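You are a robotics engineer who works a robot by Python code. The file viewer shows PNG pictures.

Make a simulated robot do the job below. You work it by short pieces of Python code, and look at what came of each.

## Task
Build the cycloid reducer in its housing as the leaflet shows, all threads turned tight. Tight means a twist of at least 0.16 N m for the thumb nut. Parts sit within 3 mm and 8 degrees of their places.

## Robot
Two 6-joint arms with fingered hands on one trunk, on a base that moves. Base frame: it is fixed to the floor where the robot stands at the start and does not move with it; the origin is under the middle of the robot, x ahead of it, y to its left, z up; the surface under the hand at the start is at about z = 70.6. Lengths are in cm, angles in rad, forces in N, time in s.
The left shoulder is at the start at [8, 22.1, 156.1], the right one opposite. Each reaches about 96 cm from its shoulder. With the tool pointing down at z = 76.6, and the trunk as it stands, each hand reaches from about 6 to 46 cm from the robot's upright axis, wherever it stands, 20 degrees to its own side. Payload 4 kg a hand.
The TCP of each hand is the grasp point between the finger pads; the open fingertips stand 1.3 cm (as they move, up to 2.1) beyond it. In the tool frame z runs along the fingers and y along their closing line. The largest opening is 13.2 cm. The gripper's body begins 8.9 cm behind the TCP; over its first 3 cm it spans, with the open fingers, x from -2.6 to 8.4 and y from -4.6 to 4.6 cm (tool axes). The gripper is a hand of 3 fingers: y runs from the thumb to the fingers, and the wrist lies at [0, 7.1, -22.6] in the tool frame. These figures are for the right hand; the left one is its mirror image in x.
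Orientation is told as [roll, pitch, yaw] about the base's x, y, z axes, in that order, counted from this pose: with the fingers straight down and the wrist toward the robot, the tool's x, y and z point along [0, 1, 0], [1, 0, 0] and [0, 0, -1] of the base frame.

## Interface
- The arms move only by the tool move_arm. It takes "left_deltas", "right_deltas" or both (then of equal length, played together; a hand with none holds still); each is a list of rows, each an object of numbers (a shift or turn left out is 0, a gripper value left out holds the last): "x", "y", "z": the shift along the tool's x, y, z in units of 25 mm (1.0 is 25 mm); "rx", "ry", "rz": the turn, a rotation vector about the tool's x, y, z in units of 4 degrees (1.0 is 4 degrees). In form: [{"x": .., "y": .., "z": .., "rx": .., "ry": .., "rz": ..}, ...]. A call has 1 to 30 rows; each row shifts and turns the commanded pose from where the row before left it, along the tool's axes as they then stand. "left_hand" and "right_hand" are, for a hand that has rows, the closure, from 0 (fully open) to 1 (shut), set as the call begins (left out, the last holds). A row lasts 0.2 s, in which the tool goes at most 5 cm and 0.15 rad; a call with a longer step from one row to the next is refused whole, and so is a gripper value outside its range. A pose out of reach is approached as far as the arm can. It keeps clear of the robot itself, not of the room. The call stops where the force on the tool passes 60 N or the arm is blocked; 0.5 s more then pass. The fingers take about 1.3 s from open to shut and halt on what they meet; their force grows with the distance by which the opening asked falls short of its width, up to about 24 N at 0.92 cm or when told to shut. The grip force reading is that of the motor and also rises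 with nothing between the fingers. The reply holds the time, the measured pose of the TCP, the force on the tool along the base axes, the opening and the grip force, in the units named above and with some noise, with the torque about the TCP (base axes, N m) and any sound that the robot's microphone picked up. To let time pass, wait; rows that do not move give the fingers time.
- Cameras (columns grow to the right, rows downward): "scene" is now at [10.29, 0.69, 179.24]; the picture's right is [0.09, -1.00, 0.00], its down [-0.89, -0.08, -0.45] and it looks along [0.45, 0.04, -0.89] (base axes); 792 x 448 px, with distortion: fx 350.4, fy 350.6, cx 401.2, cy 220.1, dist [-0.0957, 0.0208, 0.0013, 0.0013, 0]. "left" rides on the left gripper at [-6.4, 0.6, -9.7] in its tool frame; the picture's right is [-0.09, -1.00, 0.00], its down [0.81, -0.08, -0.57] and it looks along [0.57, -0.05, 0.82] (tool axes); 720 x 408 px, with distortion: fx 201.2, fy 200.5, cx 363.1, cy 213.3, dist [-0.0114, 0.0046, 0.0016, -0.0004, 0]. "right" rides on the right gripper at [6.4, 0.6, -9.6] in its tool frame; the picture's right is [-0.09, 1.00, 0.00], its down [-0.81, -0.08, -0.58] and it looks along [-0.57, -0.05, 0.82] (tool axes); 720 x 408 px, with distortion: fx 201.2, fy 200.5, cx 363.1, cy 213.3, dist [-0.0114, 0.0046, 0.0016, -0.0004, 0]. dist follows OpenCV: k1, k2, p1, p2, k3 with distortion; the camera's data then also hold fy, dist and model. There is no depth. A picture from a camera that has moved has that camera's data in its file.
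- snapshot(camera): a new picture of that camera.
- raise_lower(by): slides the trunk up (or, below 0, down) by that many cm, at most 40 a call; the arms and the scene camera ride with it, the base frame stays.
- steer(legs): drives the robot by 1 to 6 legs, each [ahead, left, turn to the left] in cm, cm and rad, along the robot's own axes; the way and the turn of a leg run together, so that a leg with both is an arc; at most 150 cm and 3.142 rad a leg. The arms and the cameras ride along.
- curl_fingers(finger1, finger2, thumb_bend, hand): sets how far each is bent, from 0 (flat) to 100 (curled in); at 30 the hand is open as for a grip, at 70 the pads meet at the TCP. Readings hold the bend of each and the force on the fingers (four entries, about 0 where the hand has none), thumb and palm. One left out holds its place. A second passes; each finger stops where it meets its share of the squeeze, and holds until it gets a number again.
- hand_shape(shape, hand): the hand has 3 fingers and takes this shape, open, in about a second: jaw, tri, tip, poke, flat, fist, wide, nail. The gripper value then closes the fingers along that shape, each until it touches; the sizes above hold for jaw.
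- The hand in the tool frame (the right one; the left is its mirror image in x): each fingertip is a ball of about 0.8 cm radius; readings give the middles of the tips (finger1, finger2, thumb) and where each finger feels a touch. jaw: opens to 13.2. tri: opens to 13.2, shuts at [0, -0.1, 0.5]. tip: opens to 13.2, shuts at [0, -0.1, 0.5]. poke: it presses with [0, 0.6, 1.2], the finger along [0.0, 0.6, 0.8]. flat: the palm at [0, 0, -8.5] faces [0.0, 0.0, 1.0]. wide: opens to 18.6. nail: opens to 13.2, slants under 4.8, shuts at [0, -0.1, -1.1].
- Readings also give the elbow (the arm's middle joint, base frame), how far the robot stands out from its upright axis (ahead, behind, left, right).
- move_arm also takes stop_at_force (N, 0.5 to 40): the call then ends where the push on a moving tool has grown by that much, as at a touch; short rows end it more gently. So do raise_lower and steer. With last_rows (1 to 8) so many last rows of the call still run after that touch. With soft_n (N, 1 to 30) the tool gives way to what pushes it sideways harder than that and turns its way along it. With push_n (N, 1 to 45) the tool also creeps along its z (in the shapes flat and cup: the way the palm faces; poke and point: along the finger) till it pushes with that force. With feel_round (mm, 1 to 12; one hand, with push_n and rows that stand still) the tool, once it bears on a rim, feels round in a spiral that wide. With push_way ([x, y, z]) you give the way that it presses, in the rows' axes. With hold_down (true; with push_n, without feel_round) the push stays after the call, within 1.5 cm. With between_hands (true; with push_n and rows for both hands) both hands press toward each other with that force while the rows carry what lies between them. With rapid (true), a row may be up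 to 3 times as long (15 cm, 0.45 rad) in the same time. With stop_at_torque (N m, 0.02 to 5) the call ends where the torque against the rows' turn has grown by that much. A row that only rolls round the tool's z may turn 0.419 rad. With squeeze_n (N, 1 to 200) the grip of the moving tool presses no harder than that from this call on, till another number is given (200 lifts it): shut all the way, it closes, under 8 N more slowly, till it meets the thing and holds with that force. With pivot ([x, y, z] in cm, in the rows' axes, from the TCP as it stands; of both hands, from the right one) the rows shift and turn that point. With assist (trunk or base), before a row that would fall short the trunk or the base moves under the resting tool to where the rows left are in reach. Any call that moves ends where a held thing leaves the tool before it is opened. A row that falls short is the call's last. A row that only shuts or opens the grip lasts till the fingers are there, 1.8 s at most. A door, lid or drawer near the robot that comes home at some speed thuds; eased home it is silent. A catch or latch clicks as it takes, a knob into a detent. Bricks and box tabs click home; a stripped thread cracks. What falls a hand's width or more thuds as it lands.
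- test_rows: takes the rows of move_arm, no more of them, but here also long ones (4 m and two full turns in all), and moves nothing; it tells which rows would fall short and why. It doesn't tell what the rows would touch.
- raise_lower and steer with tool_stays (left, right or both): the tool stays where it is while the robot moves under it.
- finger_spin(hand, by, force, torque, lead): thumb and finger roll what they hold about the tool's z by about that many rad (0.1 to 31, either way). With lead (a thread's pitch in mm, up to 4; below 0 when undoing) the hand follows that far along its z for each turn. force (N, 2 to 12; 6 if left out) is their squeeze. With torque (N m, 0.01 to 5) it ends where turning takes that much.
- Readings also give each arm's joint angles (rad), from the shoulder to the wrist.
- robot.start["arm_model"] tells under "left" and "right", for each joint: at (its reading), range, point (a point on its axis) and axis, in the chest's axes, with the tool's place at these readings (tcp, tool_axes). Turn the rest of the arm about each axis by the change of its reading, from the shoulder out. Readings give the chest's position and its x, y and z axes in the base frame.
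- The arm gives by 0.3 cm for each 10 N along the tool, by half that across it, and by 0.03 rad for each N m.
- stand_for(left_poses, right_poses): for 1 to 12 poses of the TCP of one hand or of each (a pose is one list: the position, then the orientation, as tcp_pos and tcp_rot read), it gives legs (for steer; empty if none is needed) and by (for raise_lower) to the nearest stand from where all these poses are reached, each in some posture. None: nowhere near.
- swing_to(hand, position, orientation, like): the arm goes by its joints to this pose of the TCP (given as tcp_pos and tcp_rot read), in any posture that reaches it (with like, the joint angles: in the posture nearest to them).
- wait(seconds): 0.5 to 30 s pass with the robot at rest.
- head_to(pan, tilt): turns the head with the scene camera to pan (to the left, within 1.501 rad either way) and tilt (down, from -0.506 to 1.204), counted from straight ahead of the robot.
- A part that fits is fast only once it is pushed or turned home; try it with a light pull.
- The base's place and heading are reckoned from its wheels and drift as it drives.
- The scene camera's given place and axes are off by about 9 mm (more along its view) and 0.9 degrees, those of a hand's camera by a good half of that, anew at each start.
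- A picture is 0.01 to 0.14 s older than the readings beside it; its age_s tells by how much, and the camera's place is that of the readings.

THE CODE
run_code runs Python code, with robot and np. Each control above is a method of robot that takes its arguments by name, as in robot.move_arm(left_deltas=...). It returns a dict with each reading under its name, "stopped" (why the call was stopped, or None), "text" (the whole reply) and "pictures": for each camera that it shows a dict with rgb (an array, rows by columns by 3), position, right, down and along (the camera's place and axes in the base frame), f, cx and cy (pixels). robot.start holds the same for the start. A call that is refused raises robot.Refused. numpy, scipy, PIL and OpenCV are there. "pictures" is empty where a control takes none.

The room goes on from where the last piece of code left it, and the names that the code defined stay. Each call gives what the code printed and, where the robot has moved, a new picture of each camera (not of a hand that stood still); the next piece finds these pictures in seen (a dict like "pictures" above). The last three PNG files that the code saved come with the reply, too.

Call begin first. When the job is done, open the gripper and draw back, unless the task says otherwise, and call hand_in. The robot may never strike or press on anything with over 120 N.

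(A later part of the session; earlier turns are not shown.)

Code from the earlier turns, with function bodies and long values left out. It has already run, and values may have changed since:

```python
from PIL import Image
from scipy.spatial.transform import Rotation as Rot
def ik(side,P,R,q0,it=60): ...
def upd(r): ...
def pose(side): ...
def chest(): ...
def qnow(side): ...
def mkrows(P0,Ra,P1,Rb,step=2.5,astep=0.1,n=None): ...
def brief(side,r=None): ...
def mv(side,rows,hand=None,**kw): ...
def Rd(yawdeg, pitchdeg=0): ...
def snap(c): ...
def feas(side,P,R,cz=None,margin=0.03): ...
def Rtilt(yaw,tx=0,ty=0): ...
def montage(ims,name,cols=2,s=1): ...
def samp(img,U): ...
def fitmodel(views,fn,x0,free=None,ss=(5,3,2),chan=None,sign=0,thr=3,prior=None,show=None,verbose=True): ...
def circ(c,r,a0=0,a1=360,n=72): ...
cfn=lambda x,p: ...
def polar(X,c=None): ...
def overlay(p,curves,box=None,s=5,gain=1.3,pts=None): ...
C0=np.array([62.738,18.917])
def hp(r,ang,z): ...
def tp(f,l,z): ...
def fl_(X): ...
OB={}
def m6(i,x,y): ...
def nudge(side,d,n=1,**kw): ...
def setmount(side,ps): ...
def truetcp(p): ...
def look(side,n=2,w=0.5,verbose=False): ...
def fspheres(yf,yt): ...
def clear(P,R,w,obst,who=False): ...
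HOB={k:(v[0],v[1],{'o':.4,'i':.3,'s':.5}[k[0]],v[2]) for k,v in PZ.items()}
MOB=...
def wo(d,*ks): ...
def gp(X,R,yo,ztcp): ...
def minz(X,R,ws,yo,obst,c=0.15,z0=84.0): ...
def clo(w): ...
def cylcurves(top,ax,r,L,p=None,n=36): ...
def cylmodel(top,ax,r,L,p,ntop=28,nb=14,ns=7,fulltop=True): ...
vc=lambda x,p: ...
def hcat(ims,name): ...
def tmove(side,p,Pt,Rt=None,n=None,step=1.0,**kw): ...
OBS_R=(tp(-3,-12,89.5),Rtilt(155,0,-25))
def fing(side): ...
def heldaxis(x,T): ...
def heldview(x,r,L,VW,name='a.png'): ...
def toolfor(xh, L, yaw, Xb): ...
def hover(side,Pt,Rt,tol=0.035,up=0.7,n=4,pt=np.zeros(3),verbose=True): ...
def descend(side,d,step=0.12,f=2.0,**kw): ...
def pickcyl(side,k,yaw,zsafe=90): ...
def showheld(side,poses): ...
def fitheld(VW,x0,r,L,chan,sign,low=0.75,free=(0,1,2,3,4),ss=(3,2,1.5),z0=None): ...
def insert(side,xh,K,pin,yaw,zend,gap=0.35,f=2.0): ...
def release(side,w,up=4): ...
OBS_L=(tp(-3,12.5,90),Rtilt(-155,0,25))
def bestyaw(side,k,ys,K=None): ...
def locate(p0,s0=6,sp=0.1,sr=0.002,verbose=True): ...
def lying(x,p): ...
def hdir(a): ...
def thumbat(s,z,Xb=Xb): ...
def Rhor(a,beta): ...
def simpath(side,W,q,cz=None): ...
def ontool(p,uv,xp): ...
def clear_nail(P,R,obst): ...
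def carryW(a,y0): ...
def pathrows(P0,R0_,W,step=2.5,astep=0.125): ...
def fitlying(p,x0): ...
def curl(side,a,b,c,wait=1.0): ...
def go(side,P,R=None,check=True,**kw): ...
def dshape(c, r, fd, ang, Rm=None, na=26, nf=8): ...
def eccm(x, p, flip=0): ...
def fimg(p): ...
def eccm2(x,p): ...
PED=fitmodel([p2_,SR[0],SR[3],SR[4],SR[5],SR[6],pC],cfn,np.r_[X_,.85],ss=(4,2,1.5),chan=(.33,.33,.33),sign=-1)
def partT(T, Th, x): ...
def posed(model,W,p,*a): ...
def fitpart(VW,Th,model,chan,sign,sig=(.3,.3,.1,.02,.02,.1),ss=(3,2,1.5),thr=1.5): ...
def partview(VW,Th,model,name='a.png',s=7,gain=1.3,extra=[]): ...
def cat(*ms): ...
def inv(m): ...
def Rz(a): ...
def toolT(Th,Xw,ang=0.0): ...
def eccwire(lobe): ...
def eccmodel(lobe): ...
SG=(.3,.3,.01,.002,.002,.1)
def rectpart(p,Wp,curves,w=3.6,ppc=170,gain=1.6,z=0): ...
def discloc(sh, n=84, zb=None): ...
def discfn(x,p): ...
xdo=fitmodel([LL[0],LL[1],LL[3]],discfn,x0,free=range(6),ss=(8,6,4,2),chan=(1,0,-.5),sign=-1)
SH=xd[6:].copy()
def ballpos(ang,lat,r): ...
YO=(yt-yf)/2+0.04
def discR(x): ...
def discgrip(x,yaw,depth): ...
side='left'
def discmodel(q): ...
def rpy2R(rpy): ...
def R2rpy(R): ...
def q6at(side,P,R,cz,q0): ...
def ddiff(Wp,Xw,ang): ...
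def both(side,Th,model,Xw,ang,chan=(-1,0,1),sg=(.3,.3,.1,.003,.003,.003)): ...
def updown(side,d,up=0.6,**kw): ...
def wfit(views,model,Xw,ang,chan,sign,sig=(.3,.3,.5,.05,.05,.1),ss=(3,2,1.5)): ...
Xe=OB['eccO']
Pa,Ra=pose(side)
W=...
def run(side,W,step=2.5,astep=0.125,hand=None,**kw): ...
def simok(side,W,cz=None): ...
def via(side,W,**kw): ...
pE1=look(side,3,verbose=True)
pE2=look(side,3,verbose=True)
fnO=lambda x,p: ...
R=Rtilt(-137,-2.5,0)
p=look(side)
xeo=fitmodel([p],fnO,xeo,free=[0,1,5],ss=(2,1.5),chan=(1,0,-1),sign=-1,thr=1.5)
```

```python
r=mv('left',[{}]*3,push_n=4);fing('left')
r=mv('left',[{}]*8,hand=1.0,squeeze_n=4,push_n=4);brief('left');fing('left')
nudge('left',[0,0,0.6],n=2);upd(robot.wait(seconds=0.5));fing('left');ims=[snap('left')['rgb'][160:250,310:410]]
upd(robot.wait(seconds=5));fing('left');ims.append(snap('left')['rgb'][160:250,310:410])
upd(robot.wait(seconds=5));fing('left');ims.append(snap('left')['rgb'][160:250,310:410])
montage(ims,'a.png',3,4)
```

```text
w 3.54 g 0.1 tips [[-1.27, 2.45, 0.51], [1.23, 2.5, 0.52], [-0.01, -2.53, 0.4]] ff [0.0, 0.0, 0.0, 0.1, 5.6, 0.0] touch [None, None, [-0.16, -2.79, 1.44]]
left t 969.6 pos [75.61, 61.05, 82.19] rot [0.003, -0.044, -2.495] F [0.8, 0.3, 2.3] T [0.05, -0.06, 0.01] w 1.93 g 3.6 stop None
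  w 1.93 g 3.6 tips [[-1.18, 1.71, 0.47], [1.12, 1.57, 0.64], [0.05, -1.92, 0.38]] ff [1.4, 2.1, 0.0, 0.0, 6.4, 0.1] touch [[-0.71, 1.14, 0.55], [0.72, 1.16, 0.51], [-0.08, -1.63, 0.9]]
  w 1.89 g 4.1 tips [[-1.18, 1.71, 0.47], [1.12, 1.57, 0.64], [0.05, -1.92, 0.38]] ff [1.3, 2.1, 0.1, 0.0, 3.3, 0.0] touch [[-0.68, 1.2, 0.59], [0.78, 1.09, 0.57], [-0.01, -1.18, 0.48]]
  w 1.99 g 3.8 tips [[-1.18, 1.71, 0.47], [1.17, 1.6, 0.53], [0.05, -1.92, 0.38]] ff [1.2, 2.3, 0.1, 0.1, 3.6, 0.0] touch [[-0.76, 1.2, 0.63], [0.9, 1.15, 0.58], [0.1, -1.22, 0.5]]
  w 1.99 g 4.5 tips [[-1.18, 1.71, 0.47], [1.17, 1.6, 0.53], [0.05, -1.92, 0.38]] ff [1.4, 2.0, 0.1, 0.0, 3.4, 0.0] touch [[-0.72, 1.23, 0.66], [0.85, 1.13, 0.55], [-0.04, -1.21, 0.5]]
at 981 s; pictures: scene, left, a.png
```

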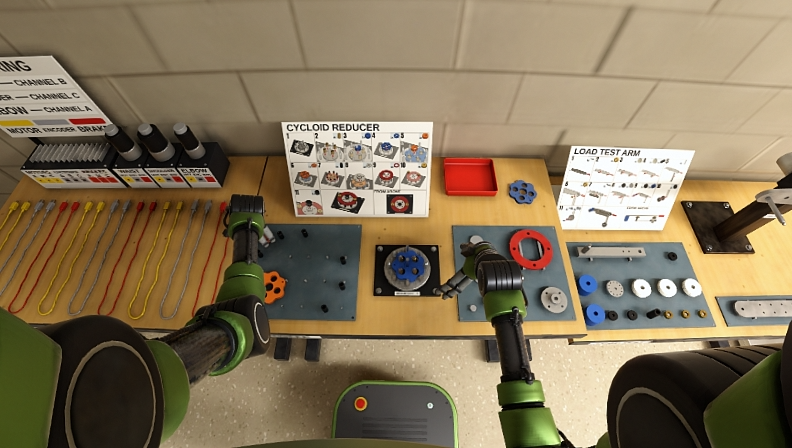

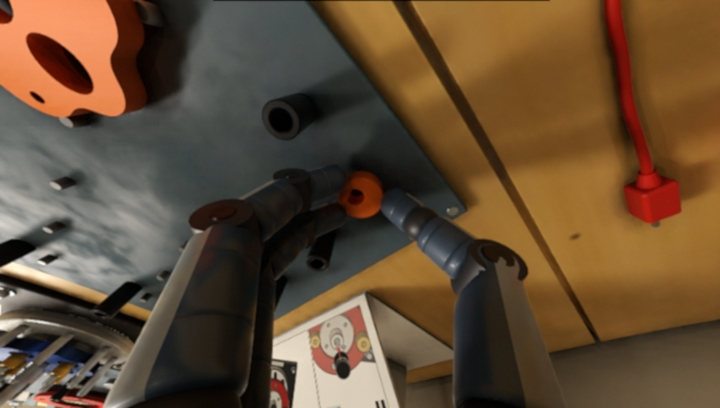

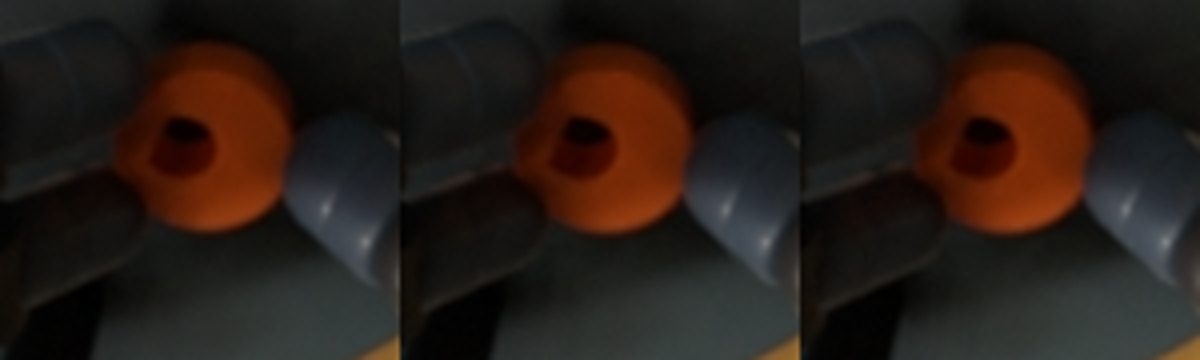

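```python
go('right',tp(-3,-20,94),Rd(150));go('right',tp(2,-42,97),Rd(125));fing('left')
P,R=pose('left');Rb=Rtilt(-148,-2.5,0)
W=[(P+[0,0,3.5],R),(tp(-11.5,10,86.2),Rtilt(-137,-2.5,0)),(gp(PED[:3],Rb,.12,85.5),Rb),(gp(PED[:3],Rb,.12,83.9),Rb)]
print(clear(gp(PED[:3],Rb,.12,83.1),Rb,3.6,MOB,True))
via('left',W,step=2.2,astep=.1)
brief('left');fing('left')
p=look('left',verbose=True)
Image.fromarray(overlay(p,[circ(PED[:3],PED[3],n=24)[0]],box=(290,130,430,250),s=5,gain=1.5)).save('a.png')
```

```text
w 2.04 g 4.2 tips [[-1.13, 1.84, 0.55], [1.17, 1.6, 0.53], [-0.04, -1.96, 0.29]] ff [1.5, 2.5, 0.1, 0.0, 3.7, 0.1] touch [[-0.75, 1.21, 0.6], [0.83, 1.1, 0.63], [-0.04, -1.29, 0.46]]
(1.45, 'nut1')
left t 994.2 pos [49.91, 1.85, 83.82] rot [-0.005, -0.044, -2.677] F [-0.1, 1.0, 0.2] T [0.02, 0.01, -0.03] w 1.9 g 4.7 stop None
  w 1.9 g 4.7 tips [[-1.23, 1.7, 0.55], [1.17, 1.6, 0.53], [-0.03, -1.95, 0.46]] ff [1.6, 1.9, 0.0, 0.1, 3.3, 0.1] touch [[-0.69, 1.21, 0.62], [0.74, 1.12, 0.62], [-0.03, -1.17, 0.63]]
loc FAILED
at 995 s; pictures: scene, right, left, a.png
```

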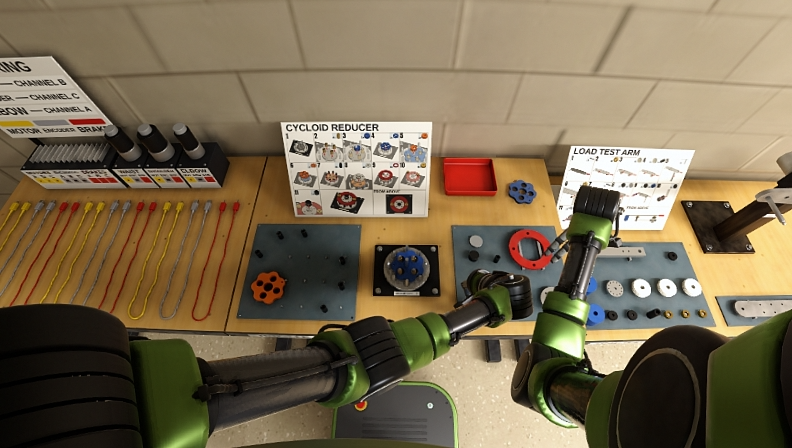

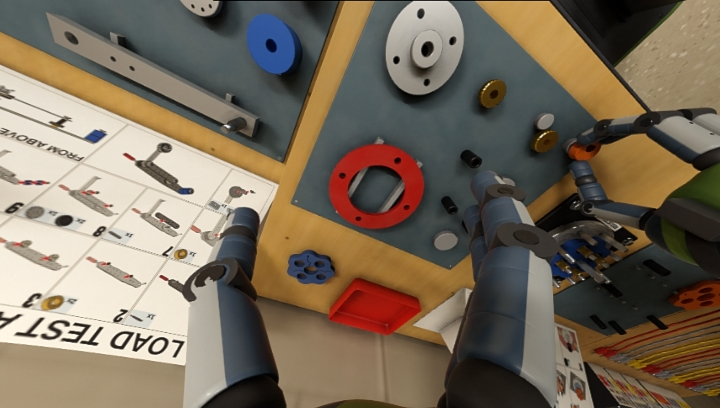

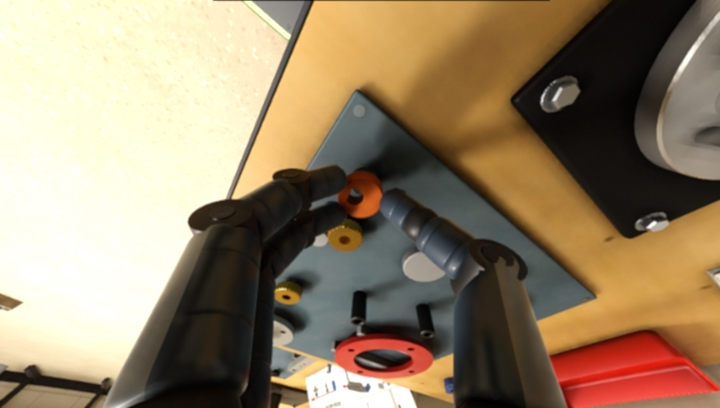

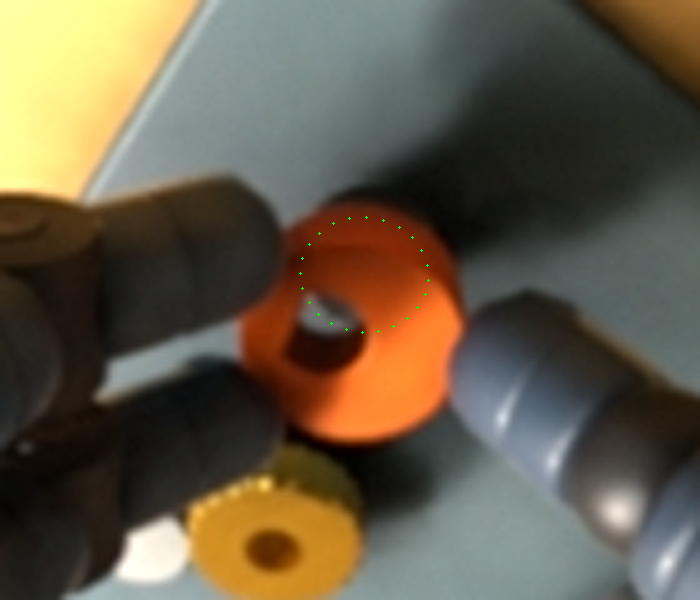

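```python
r=descend('left',1.1,step=.1,f=1.5);fing('left')
mv('left',[{}],hand=clo(3.6),squeeze_n=200);upd(robot.wait(seconds=0.5))
nudge('left',[0,0,5],n=4)
via('left',[(tp(-10,-8,92.5),Rd(-155)),(tp(-6,2,93),Rd(-165))],hand=0);go('left',*OBS_L)
via('right',[(tp(-5,-28,93),Rd(135)),(np.r_[PED[:2]+Rd(160)[:2,0]*-1,89],Rd(160))]);pA=look('right',3,verbose=True)
y=fitmodel([pA],fnO,np.r_[PED[:2],82.76,1.265,.353,101,.535,.356],free=[0,1,5],ss=(5,3,2,1.5),chan=(1,0,-1),sign=-1,thr=1.5)
Image.fromarray(overlay(pA,[fnO(y,pA)[0]],s=6,gain=1.2)).save('a.png')
for yw in range(85,125,5): print(yw,[np.round(q[[3,5,6]],2).tolist() for q in feas('right',np.r_[PED[:2],82.8],Rd(yw))],clear(np.r_[y[:2],82.8],Rd(yw),3.6,MOB,True))
```

```text
left t 997.6 pos [49.96, 1.97, 82.78] rot [-0.005, -0.044, -2.677] F [0.4, -0.8, 0.2] T [0.0, 0.0, 0.03] w 2.01 g 4.1 stop stopped in row 11 (left hand): the force on the tool changed by as much as was asked; the commanded pose now lies on the row's line, as far along as the tool got
  w 2.01 g 4.1 tips [[-1.23, 1.7, 0.55], [1.17, 1.6, 0.53], [-0.03, -1.95, 0.46]] ff [2.0, 2.7, 0.0, 0.1, 4.1, 0.0] touch [[-0.65, 1.2, 0.62], [0.72, 1.09, 0.63], [-0.02, -1.19, 0.48]]
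loc n 31 table 16 med 0.19 dpos [0.038 0.134 0.135] drot [-0.7  1.   0.6] sd 0.044
fit [49.74, 2.027, 82.76, 1.265, 0.353, 105.325, 0.535, 0.356] n 60 med 0.07
85 [[1.56, -1.67, -1.2]] (0.25, 'nut1')
90 [[1.57, -1.62, -1.26]] (0.07, 'nut1')
95 [[1.58, -1.57, -1.33]] (-0.09, 'nut1')
100 [[1.6, -1.51, -1.39]] (-0.21, 'nut1')
105 [[1.61, -1.46, -1.45]] (-0.3, 'nut1')
110 [[1.63, -1.4, -1.52]] (-0.34, 'nut1')
115 [[1.64, -1.34, -1.59]] (-0.33, 'nut1')
120 [[1.65, -1.28, -1.66]] (-0.27, 'nut1')
at 1008 s; pictures: scene, right, left, a.png
```

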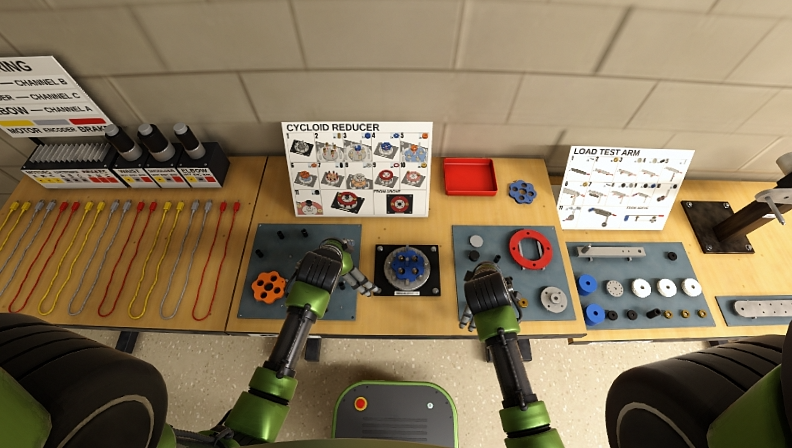

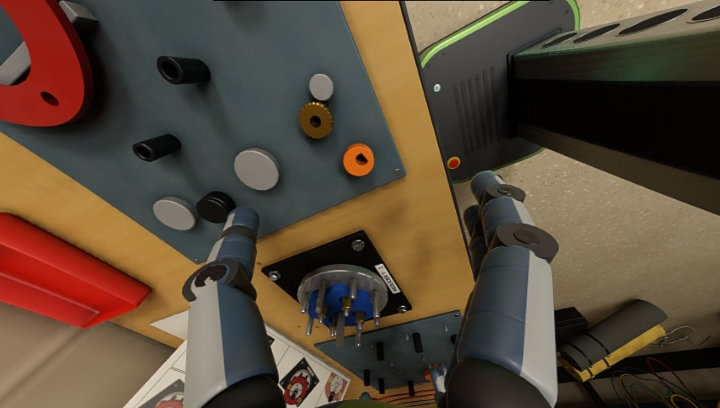

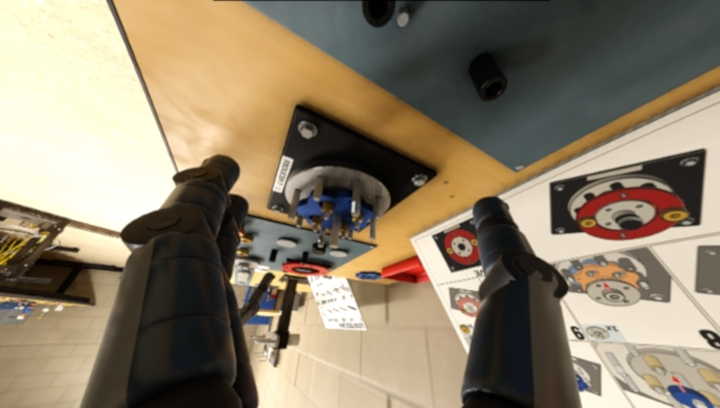

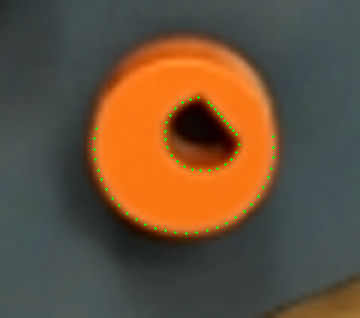

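```python
R=Rd(78);print(clear(gp(y[:3],R,.12,82.8),R,3.4,MOB,True))
via('right',[(gp(y[:3],Rd(110),.15,87),Rd(110))],hand=clo(3.4));pB=look('right',3,verbose=True)
via('right',[(gp(y[:3],R,.15,85.3),R)]);pC_=look('right',3,verbose=True)
y=fitmodel([pA,pB,pC_],fnO,y,free=[0,1,2,5],ss=(3,2,1.5),chan=(1,0,-1),sign=-1,thr=1.5)
y[2]=82.76
y1=fitmodel([pC_],fnO,y,free=[0,1,5],ss=(2,1.5),chan=(1,0,-1),sign=-1,thr=1.5)
r=tmove('right',pC_,gp(y1[:3],R,.12,y[2]+0.05),R,step=.5,stop_at_force=3);brief('right')
p=look('right');y1=fitmodel([p],fnO,y1,free=[0,1,5],ss=(2,1.5),chan=(1,0,-1),sign=-1,thr=1.5);print(p['true'][1].T@(y1[:3]-p['true'][0]))
Image.fromarray(overlay(p,[fnO(y1,p)[0]],box=(290,150,430,250),s=5,gain=1.3)).save('a.png')
```

```text
(0.53, 'nut1')
loc n 18 table 6 med 0.20 dpos [ 0.135  0.029 -0.087] drot [-0.6  0.1 -0.6] sd 0.062
loc n 28 table 13 med 0.23 dpos [-0.001  0.162  0.036] drot [-1.5  1.9 -1.7] sd 0.038
fit [49.749, 2.017, 82.78, 1.265, 0.353, 105.323, 0.535, 0.356] n 180 med 0.23
fit [49.79, 2.045, 82.76, 1.265, 0.353, 103.723, 0.535, 0.356] n 60 med 0.06
right t 1014.8 pos [49.74, 1.94, 82.68] rot [-0.001, -0.004, 1.261] F [0.3, -0.2, -0.5] T [0.05, 0.0, -0.03] w 3.39 g 0.0 stop None
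fit [49.756, 2.009, 82.76, 1.265, 0.353, 104.11, 0.535, 0.356] n 60 med 0.07
[-0.047  0.17   0.022]
at 1015 s; pictures: scene, right, a.png
```

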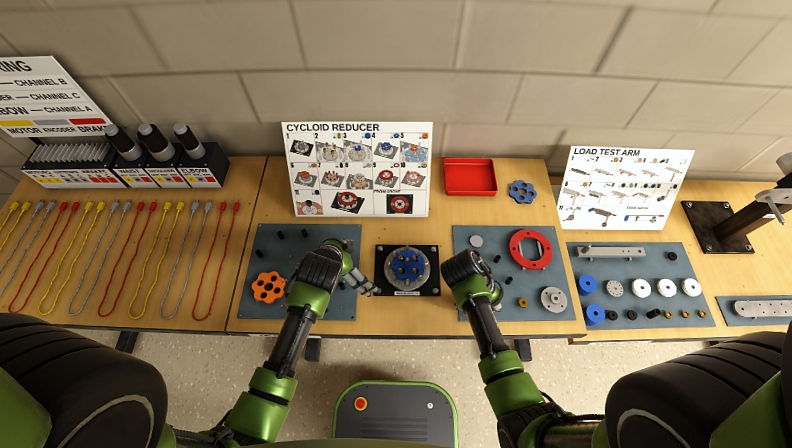

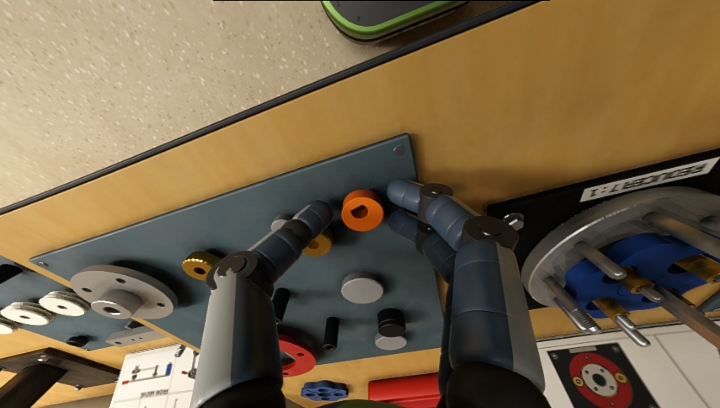

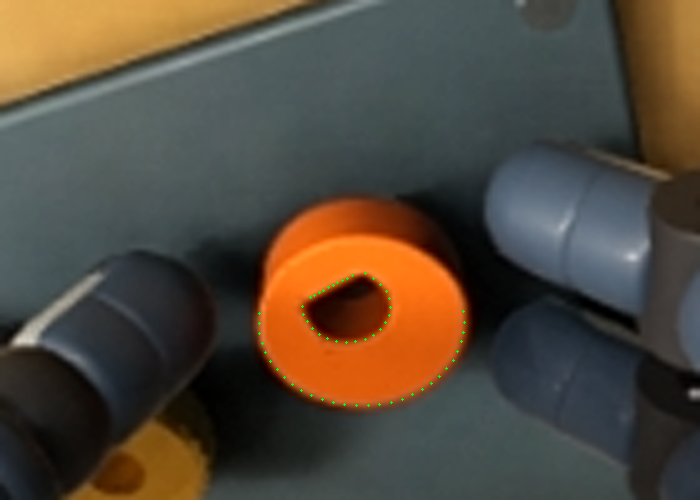

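```python
side='right'
mv(side,[{}],hand=1.0,squeeze_n=7);upd(robot.wait(seconds=1.2));fing(side)
mv(side,[{}],hand=1.0,squeeze_n=12);upd(robot.wait(seconds=0.6));fing(side)
p=look(side);y2=fitmodel([p],fnO,y1,free=[0,1,5],ss=(3,2,1.5),chan=(1,0,-1),sign=-1,thr=1.5);P,R=p['true'];print(R.T@(y2[:3]-P))
Th0=(R.T@(y2[:3]-hdir(y2[5])*.353-P),R.T@Rz(y2[5]-180))
EM=eccmodel(180)
nudge(side,[0,0,1.0],n=2);upd(robot.wait(seconds=1));fing(side)
Pt,Rt=toolT(Th0,np.r_[C0,90.8],.6);print(Pt,R2rpy(Rt),[clear(np.r_[Pt[:2],z],Rt,2.8,wo(HOB,'s'),True) for z in (87.6,87.3,87.0)])
via(side,[(pose(side)[0]+[0,0,4],Rd(80)),(tp(-8,-12,91),Rd(115)),(Pt,Rt)],step=1.5,astep=.08);fing(side)
p=look(side,4,verbose=True)
Th=fitpart([(p,p['true'])],Th0,EM,(1,0,-1),-1,sig=SG);print(Th[0],Th0[0])
cur=[circ(hdir(180)*.353,1.265,n=48)[0],dshape(np.zeros(3),.535,.356,0,na=16,nf=7)[0]]
hcat([rectpart(p,partT(p['true'],Th,np.zeros(6)),cur,gain=1.2)],'a.png')
```

```text
w 1.89 g 4.8 tips [[1.17, 1.7, 0.5], [-1.19, 1.77, 0.47], [-0.01, -1.78, 0.43]] ff [1.9, 3.2, 0.1, 0.0, 5.1, 0.0] touch [[0.6, 1.18, 0.44], [-0.89, 1.33, 0.58], [0.04, -1.05, 0.35]]
  w 1.9 g 8.4 tips [[1.18, 1.64, 0.42], [-1.19, 1.77, 0.47], [0.01, -1.64, 0.4]] ff [3.6, 4.8, 0.1, 0.0, 8.1, 0.0] touch [[0.66, 1.24, 0.48], [-0.9, 1.25, 0.48], [-0.02, -1.1, 0.43]]
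fit [49.857, 2.095, 82.76, 1.265, 0.353, 100.536, 0.535, 0.356] n 57 med 0.11
[-0.088  0.259 -0.009]
  w 1.9 g 8.6 tips [[1.18, 1.64, 0.42], [-1.19, 1.77, 0.47], [0.01, -1.64, 0.4]] ff [3.5, 4.8, 0.0, 0.0, 8.2, 0.0] touch [[0.67, 1.17, 0.51], [-0.97, 1.27, 0.47], [-0.06, -1.18, 0.4]]
[62.957 19.07  90.79 ] [ 0.    -0.005  2.658] [(0.35, 'i2'), (0.06, 'i2'), (-0.21, 'i2')]
  w 1.77 g 9.6 tips [[1.18, 1.64, 0.42], [-1.13, 1.69, 0.47], [-0.03, -1.8, 0.42]] ff [4.2, 6.1, 0.1, 0.0, 9.7, 0.1] touch [[0.75, 1.09, 0.47], [-0.89, 1.21, 0.57], [0.03, -1.09, 0.35]]
loc n 88 table 25 med 0.12 dpos [ 0.001 -0.024 -0.095] drot [-1.1  1.1 -1.6] sd 0.018
fit [-0.005, -0.031, -0.001, -0.031, -0.0, 0.016] n 76 med 0.10
[ 0.267  0.113 -0.009] [ 0.237  0.123 -0.01 ]
at 1027 s; pictures: scene, right, a.png
```

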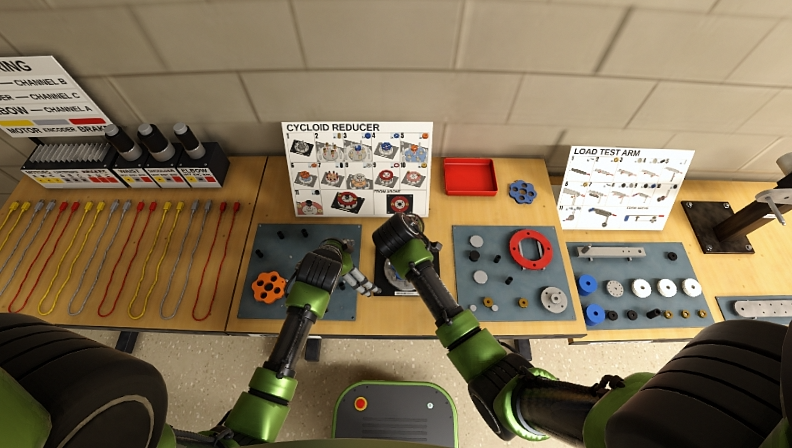

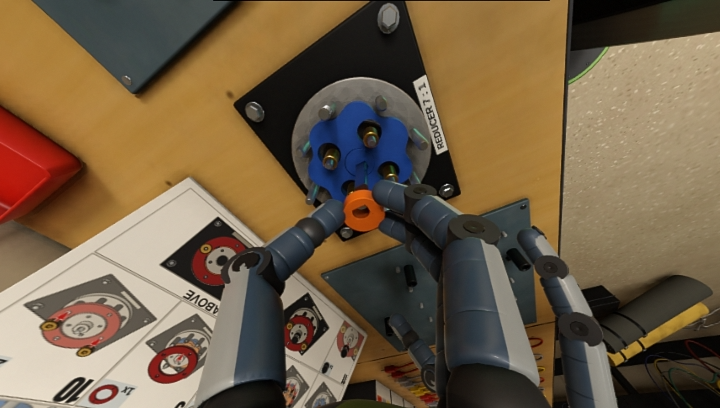

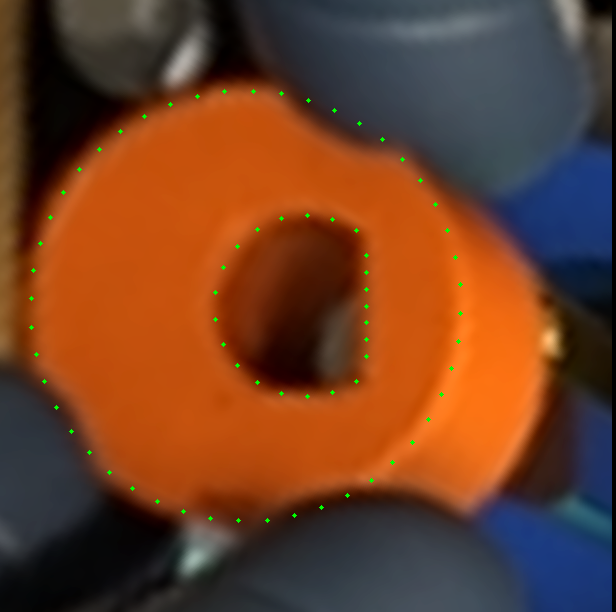

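```python
def fitpart(VW,Th,model,chan,sign,sig=(.3,.3,.1,.02,.02,.1),ss=(3,2,1.5),thr=1.5,free=None):
    vs=[]
    for p,T in VW:
        q=dict(p);q['T']=T;q['own']=np.linalg.norm(p['position']-T[0])<12.6;q.pop('mask',None);vs.append(q)
    if free is None: free=[i for i in range(6) if sig[i]>(0.011 if i<3 else 0.0031)]
    x=fitmodel(vs,lambda x,p:posed(model,partT(p['T'],Th,x),p),np.zeros(6),free=free,ss=ss,chan=chan,sign=sign,thr=thr,prior=lambda y:0.3*y/np.array(sig))
    return partT((np.zeros(3),np.eye(3)),Th,x)
Th=fitpart([(p,p['true'])],Th0,EM,(1,0,-1),-1,sig=SG)
Pt,Rt=toolT(Th,np.r_[C0,88.2+1.0+.3],.6)
p=hover(side,Pt,Rt,tol=.03,n=5);po=look('left',4,verbose=True)
Th=fitpart([(p,p['true'])],Th,EM,(1,0,-1),-1,sig=SG,ss=(2,1.5));Wp=partT(p['true'],Th,np.zeros(6));print(ddiff(Wp,np.r_[C0,0],.6))
partview([(p,p['true']),(po,p['true'])],Th,eccwire(180),s=9,gain=1.3,extra=[dshape(np.r_[C0,88.2],.5,.3,.6)[0]])
hcat([rectpart(p,Wp,cur,gain=1.2)],'b.png')
```

```text
fit [-0.009, -0.04, 0.0, 0.0, 0.0, 0.016] n 75 med 0.18
 hover err [ 0.075 -0.028 -0.073] [ 1.5 -5.1 -2.3] n 81
 hover err [ 0.025 -0.028  0.072] [-6.   3.  -2.2] n 81
 hover err [-0.     0.006 -0.056] [ 3.3 -0.2  6.3] n 81
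loc n 77 table 17 med 0.27 dpos [-0.029 -0.219  0.005] drot [-0.2  0.5 -0.8] sd 0.032
fit [-0.007, -0.004, 0.0, 0.0, 0.0, -0.017] n 73 med 0.08
df -0.007 dl -0.010 z 89.557 tilt -3.3 0.2 mrad turn -1.36 deg
at 1033 s; pictures: scene, right, a.png, b.png
```

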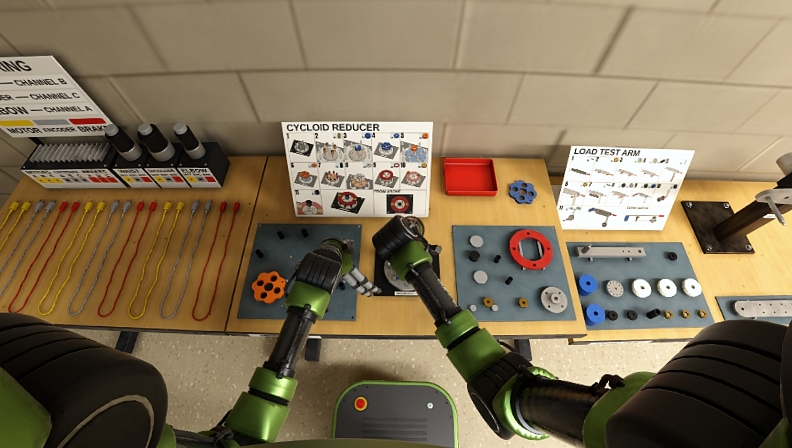

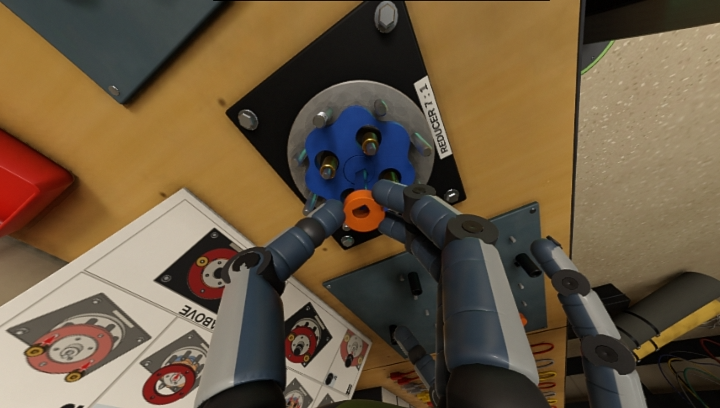

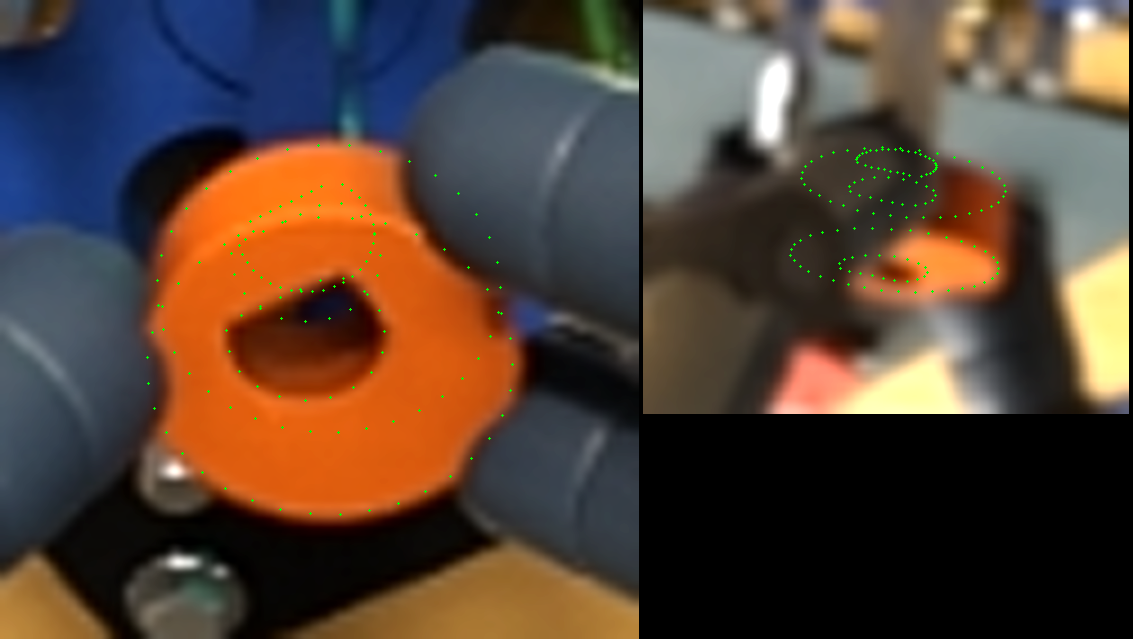

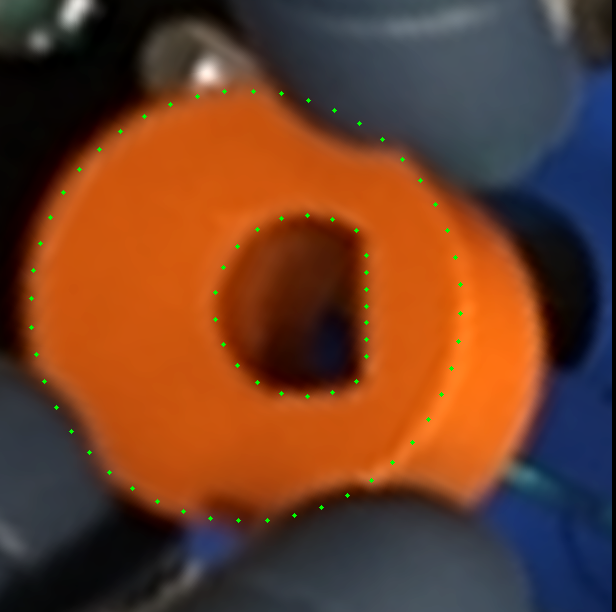

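```python
mv(side,[dict(rz=-1.0/4)])
r=descend(side,1.0,step=.08,f=3);fing(side)
p=look(side);Wp=partT(p['true'],Th,np.zeros(6));print(ddiff(Wp,np.r_[C0,0],.6))
hcat([rectpart(p,Wp,cur,gain=1.2)],'a.png')
```

```text
right t 1036.9 pos [62.97, 19.08, 88.43] rot [0.003, -0.005, 2.653] F [-0.8, 2.3, 1.1] T [-0.02, 0.02, -0.03] w 1.71 g 12.1 stop None
  w 1.71 g 12.1 tips [[1.22, 1.48, 0.48], [-1.13, 1.69, 0.47], [0.04, -1.69, 0.36]] ff [5.3, 8.5, 0.1, 0.1, 10.6, 0.0] touch [[0.67, 1.1, 0.52], [-0.8, 1.31, 0.47], [0.02, -1.07, 0.4]]
df 0.033 dl -0.050 z 88.517 tilt -3.2 2.1 mrad turn -0.37 deg
at 1037 s; pictures: scene, right, a.png
```

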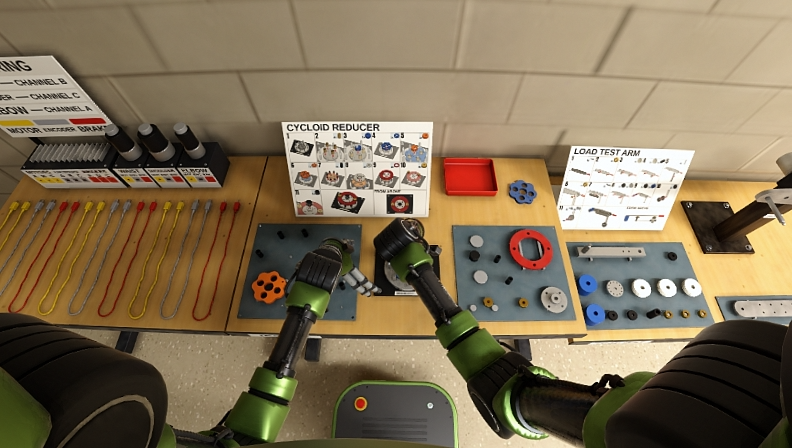

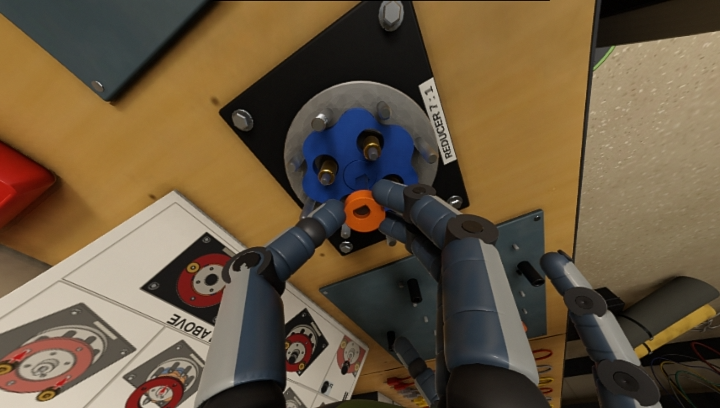

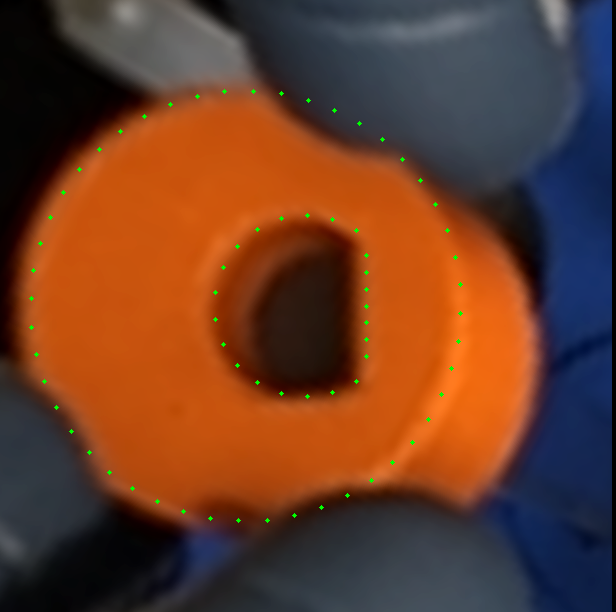

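```python
r=descend(side,1.05,step=.1,f=3);fing(side)
mv(side,[{}],hand=clo(3.2),squeeze_n=200);upd(robot.wait(seconds=0.7));fing(side)
nudge(side,[0,0,3.5],n=5,stop_at_force=3)
go(side,tp(2,1,91.5),Rd(125),hand=0.3);pa=look(side,3)
go(side,tp(0,2,91),Rd(185));pb_=look(side,3)
y=fitmodel([pa,pb_],cfn,np.r_[hp(.353,180,85.05),1.265],free=[0,1,2],ss=(4,2,1.5),chan=(1,0,-1),sign=-1,thr=1.5);print(polar(y,C0))
hcat([overlay(q,[circ(y[:3],y[3],n=24)[0],circ(np.r_[C0,84.05],3.6,n=24)[0]],s=6,gain=1.3) for q in (pa,pb_)],'a.png')
```

```text
right t 1039.8 pos [62.93, 19.14, 87.41] rot [0.005, -0.005, 2.653] F [-0.2, 0.0, 0.1] T [0.01, -0.03, 0.0] w 1.81 g 8.0 stop None
  w 1.81 g 8.0 tips [[1.23, 1.57, 0.5], [-1.14, 1.78, 0.57], [-0.08, -1.76, 0.33]] ff [3.9, 5.5, 0.1, 0.0, 8.2, 0.1] touch [[0.76, 1.07, 0.45], [-0.9, 1.34, 0.48], [0.02, -1.16, 0.39]]
  w 3.08 g 0.1 tips [[1.19, 2.4, 0.51], [-1.19, 2.45, 0.68], [0.02, -2.64, 0.46]] ff [0.1, 0.1, 0.0, 0.0, 0.0, 0.1] touch None
fit [62.724, 19.203, 85.118, 1.265] n 130 med 0.09
(0.287, -171.54)
at 1050 s; pictures: scene, right, a.png
```

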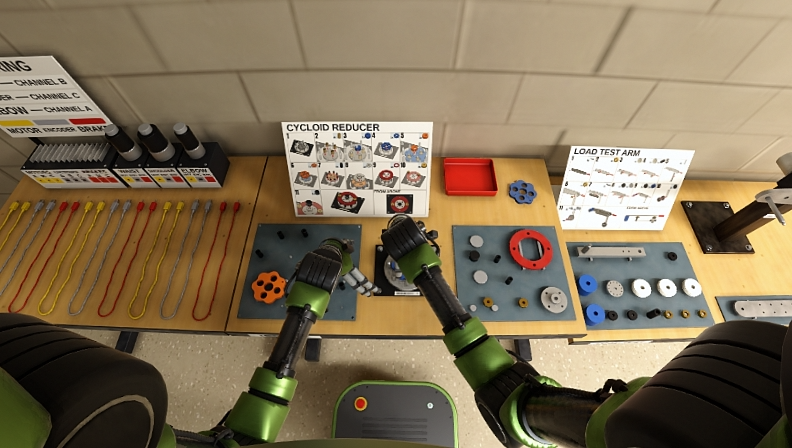

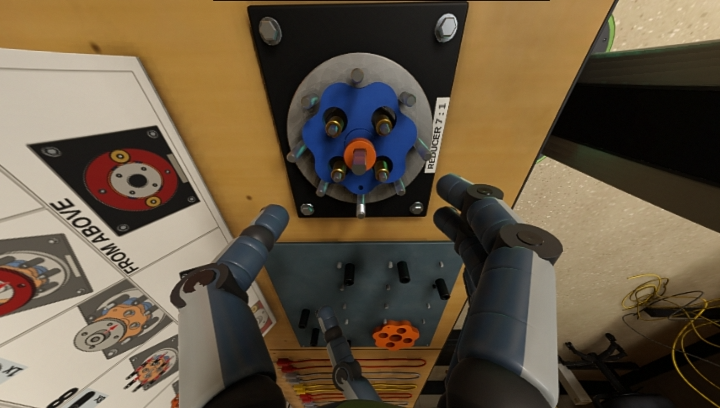

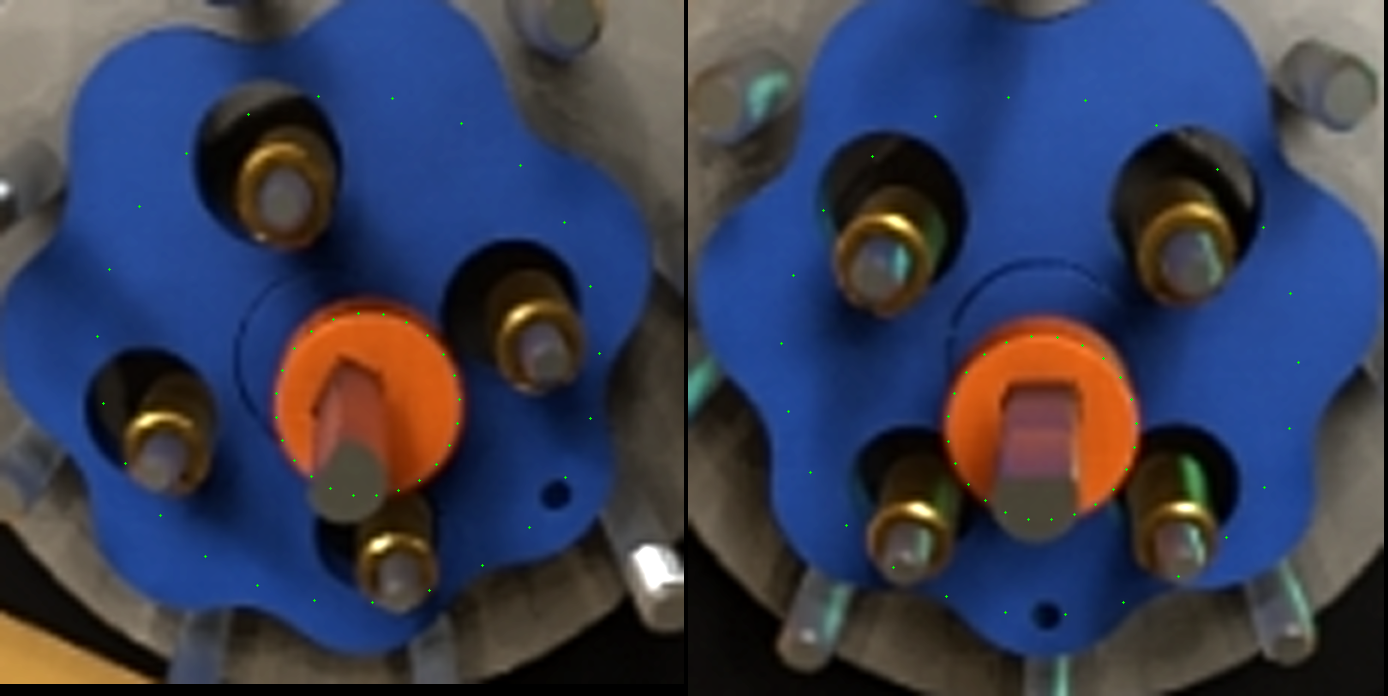

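```python
XEO=y[:3].copy();MOB.pop('eccO');HOB['eccO']=(*XEO[:2],1.28,85.12)
via('right',[(tp(-2,-8,93),Rd(165))],hand=0);go('right',*OBS_R)
side='left'
yw=xdo[5]-90-51.43;print(yw)
P,R=discgrip(xdo,yw,0.4)
print('clear',[ (w,clear(P,R,w,wo(MOB,'discO'),True)) for w in (8.3,9.0,9.6)],[(P+R@np.array(t))[2].round(2) for t in ([1.2,5.6,1.4],[-1.2,5.6,1.4],[0,-5.6,1.3])])
via(side,[(tp(-3,25,91),Rd(-150)),(P+[0,0,6],R)],hand=clo(9.5))
p1=look(side,3,verbose=True)
go(side,P-R[:,2]*2.2,R,step=1)
p=look(side,3,verbose=True);fing(side)
xdo=np.r_[xdo[:6],SH]
x=fitmodel([p1,p],discfn,xdo,free=[0,1,2,3,4,5],chan=(1,0,-1),sign=-1,ss=(4,2,1.5));print(x[:6]-xdo[:6])
x=fitmodel([p],discfn,x,free=[0,1,5],chan=(1,0,-1),sign=-1,ss=(2,1.5))
Image.fromarray(overlay(p,[discfn(x,p)[0]],s=4,gain=1.2)).save('a.png')
```

```text
-116.32259586063813
clear [(8.3, (0.27, 'peg6')), (9.0, (0.19, 'peg6')), (9.6, (0.13, 'peg6'))] [np.float64(80.36), np.float64(80.47), np.float64(81.51)]
loc n 19 table 4 med 0.25 dpos [-0.069  0.009 -0.012] drot [-0.2  2.   0.1] sd 0.056
loc n 5 table 0 med 0.14 dpos [-0.132 -0.181  0.022] drot [-0.7  0.3 -3.4] sd 0.082
  w 9.48 g 0.1 tips [[-1.18, 5.51, 0.5], [1.16, 5.55, 0.47], [-0.02, -5.52, 0.35]] ff [0.0, 0.1, 0.0, 0.0, 0.0, 0.1] touch None
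fit [59.7, 58.273, 82.22, 0.1, -0.006, 24.961, 4.413, 0.346, -0.035, -0.005, 1.328, 0.998, 2.696] n 376 med 0.24
[ 0.084  0.08  -0.043  0.     0.003 -0.146]
fit [59.709, 58.284, 82.22, 0.1, -0.006, 24.955, 4.413, 0.346, -0.035, -0.005, 1.328, 0.998, 2.696] n 188 med 0.09
at 1059 s; pictures: scene, right, left, a.png
```

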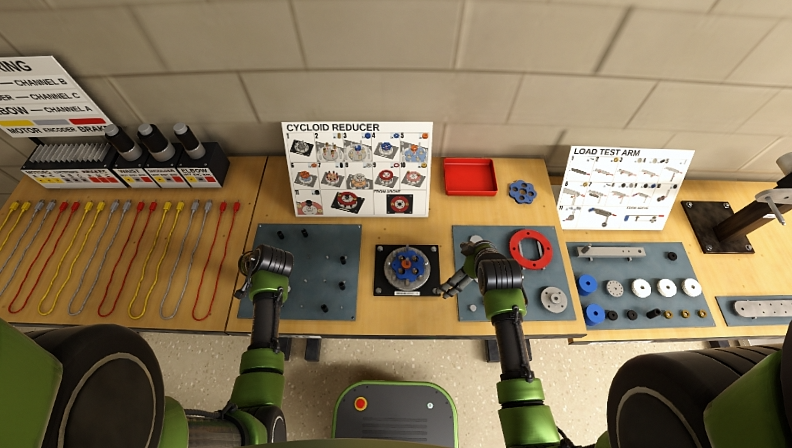

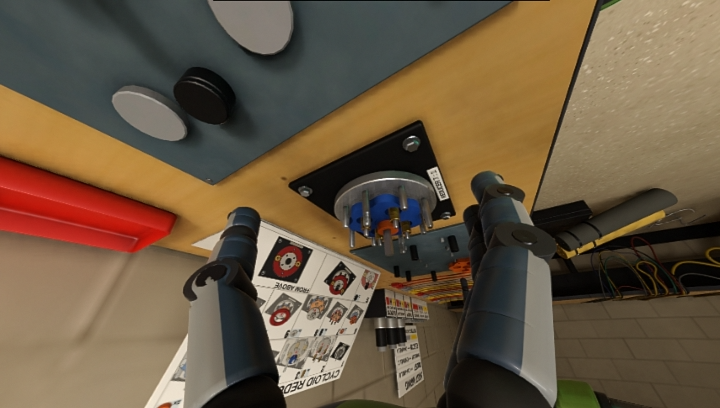

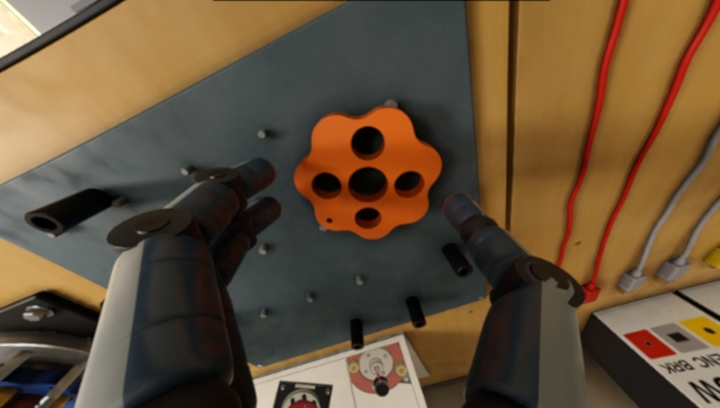

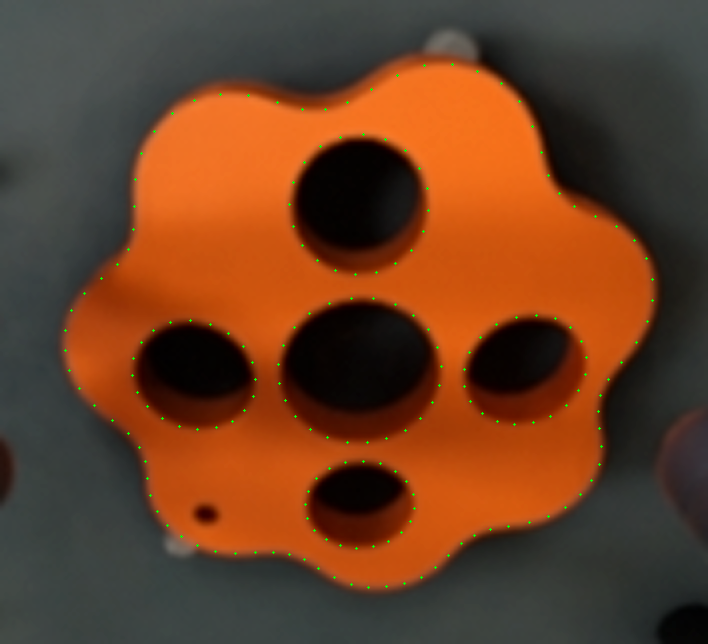

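```python
xdo=x.copy();yw=xdo[5]-90-51.43
R=Rot.from_rotvec([0.08,0,0]).as_matrix()@Rd(yw);P=xdo[:3]-R@np.array([0,YO-0.05,0.05])
Pc,Rc_=p['true']
mv(side,mkrows(Pc,Rc_,P+[0,0,1.0],R,n=3),hand=clo(9.2),stop_at_force=3)
descend(side,1.1,step=.1,f=2.5);fing(side)
p=look(side,3,verbose=True);fing(side)
x=fitmodel([p],discfn,xdo,free=[0,1,5],chan=(1,0,-1),sign=-1,ss=(4,2,1.5))
T=p['true'];print('disc in tool',T[1].T@(x[:3]-T[0]),'tool err',T[0]-P, Rot.from_matrix(T[1]@R.T).as_rotvec())
Image.fromarray(overlay(p,[discfn(x,p)[0]],box=(230,100,500,300),s=4,gain=1.2)).save('a.png')
```

```text
left t 1062.8 pos [59.57, 58.25, 82.37] rot [-0.032, 0.066, -2.134] F [-0.7, -0.1, 1.0] T [-0.07, 0.02, 0.01] w 9.35 g 0.0 stop stopped in row 11 (left hand): the force on the tool changed by as much as was asked; the commanded pose now lies on the row's line, as far along as the tool got
  w 9.35 g 0.0 tips [[-1.23, 5.4, 0.47], [1.13, 5.35, 0.61], [-0.03, -5.52, 0.39]] ff [0.0, 1.4, 0.1, 0.1, 0.0, 0.0] touch [None, [1.63, 5.7, 1.32], None]
loc FAILED
  w 9.34 g 0.0 tips [[-1.23, 5.4, 0.47], [1.22, 5.31, 0.63], [-0.03, -5.52, 0.39]] ff [0.1, 2.4, 0.1, 0.0, 0.0, 0.1] touch [None, [1.6, 5.64, 1.4], None]
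fit [59.665, 58.286, 82.22, 0.1, -0.006, 25.039, 4.413, 0.346, -0.035, -0.005, 1.328, 0.998, 2.696] n 188 med 0.10
disc in tool [ 0.114 -0.142  0.253] tool err [-0.135  0.059  0.208] [-0.007 -0.005 -0.003]
at 1063 s; pictures: scene, left, a.png
```

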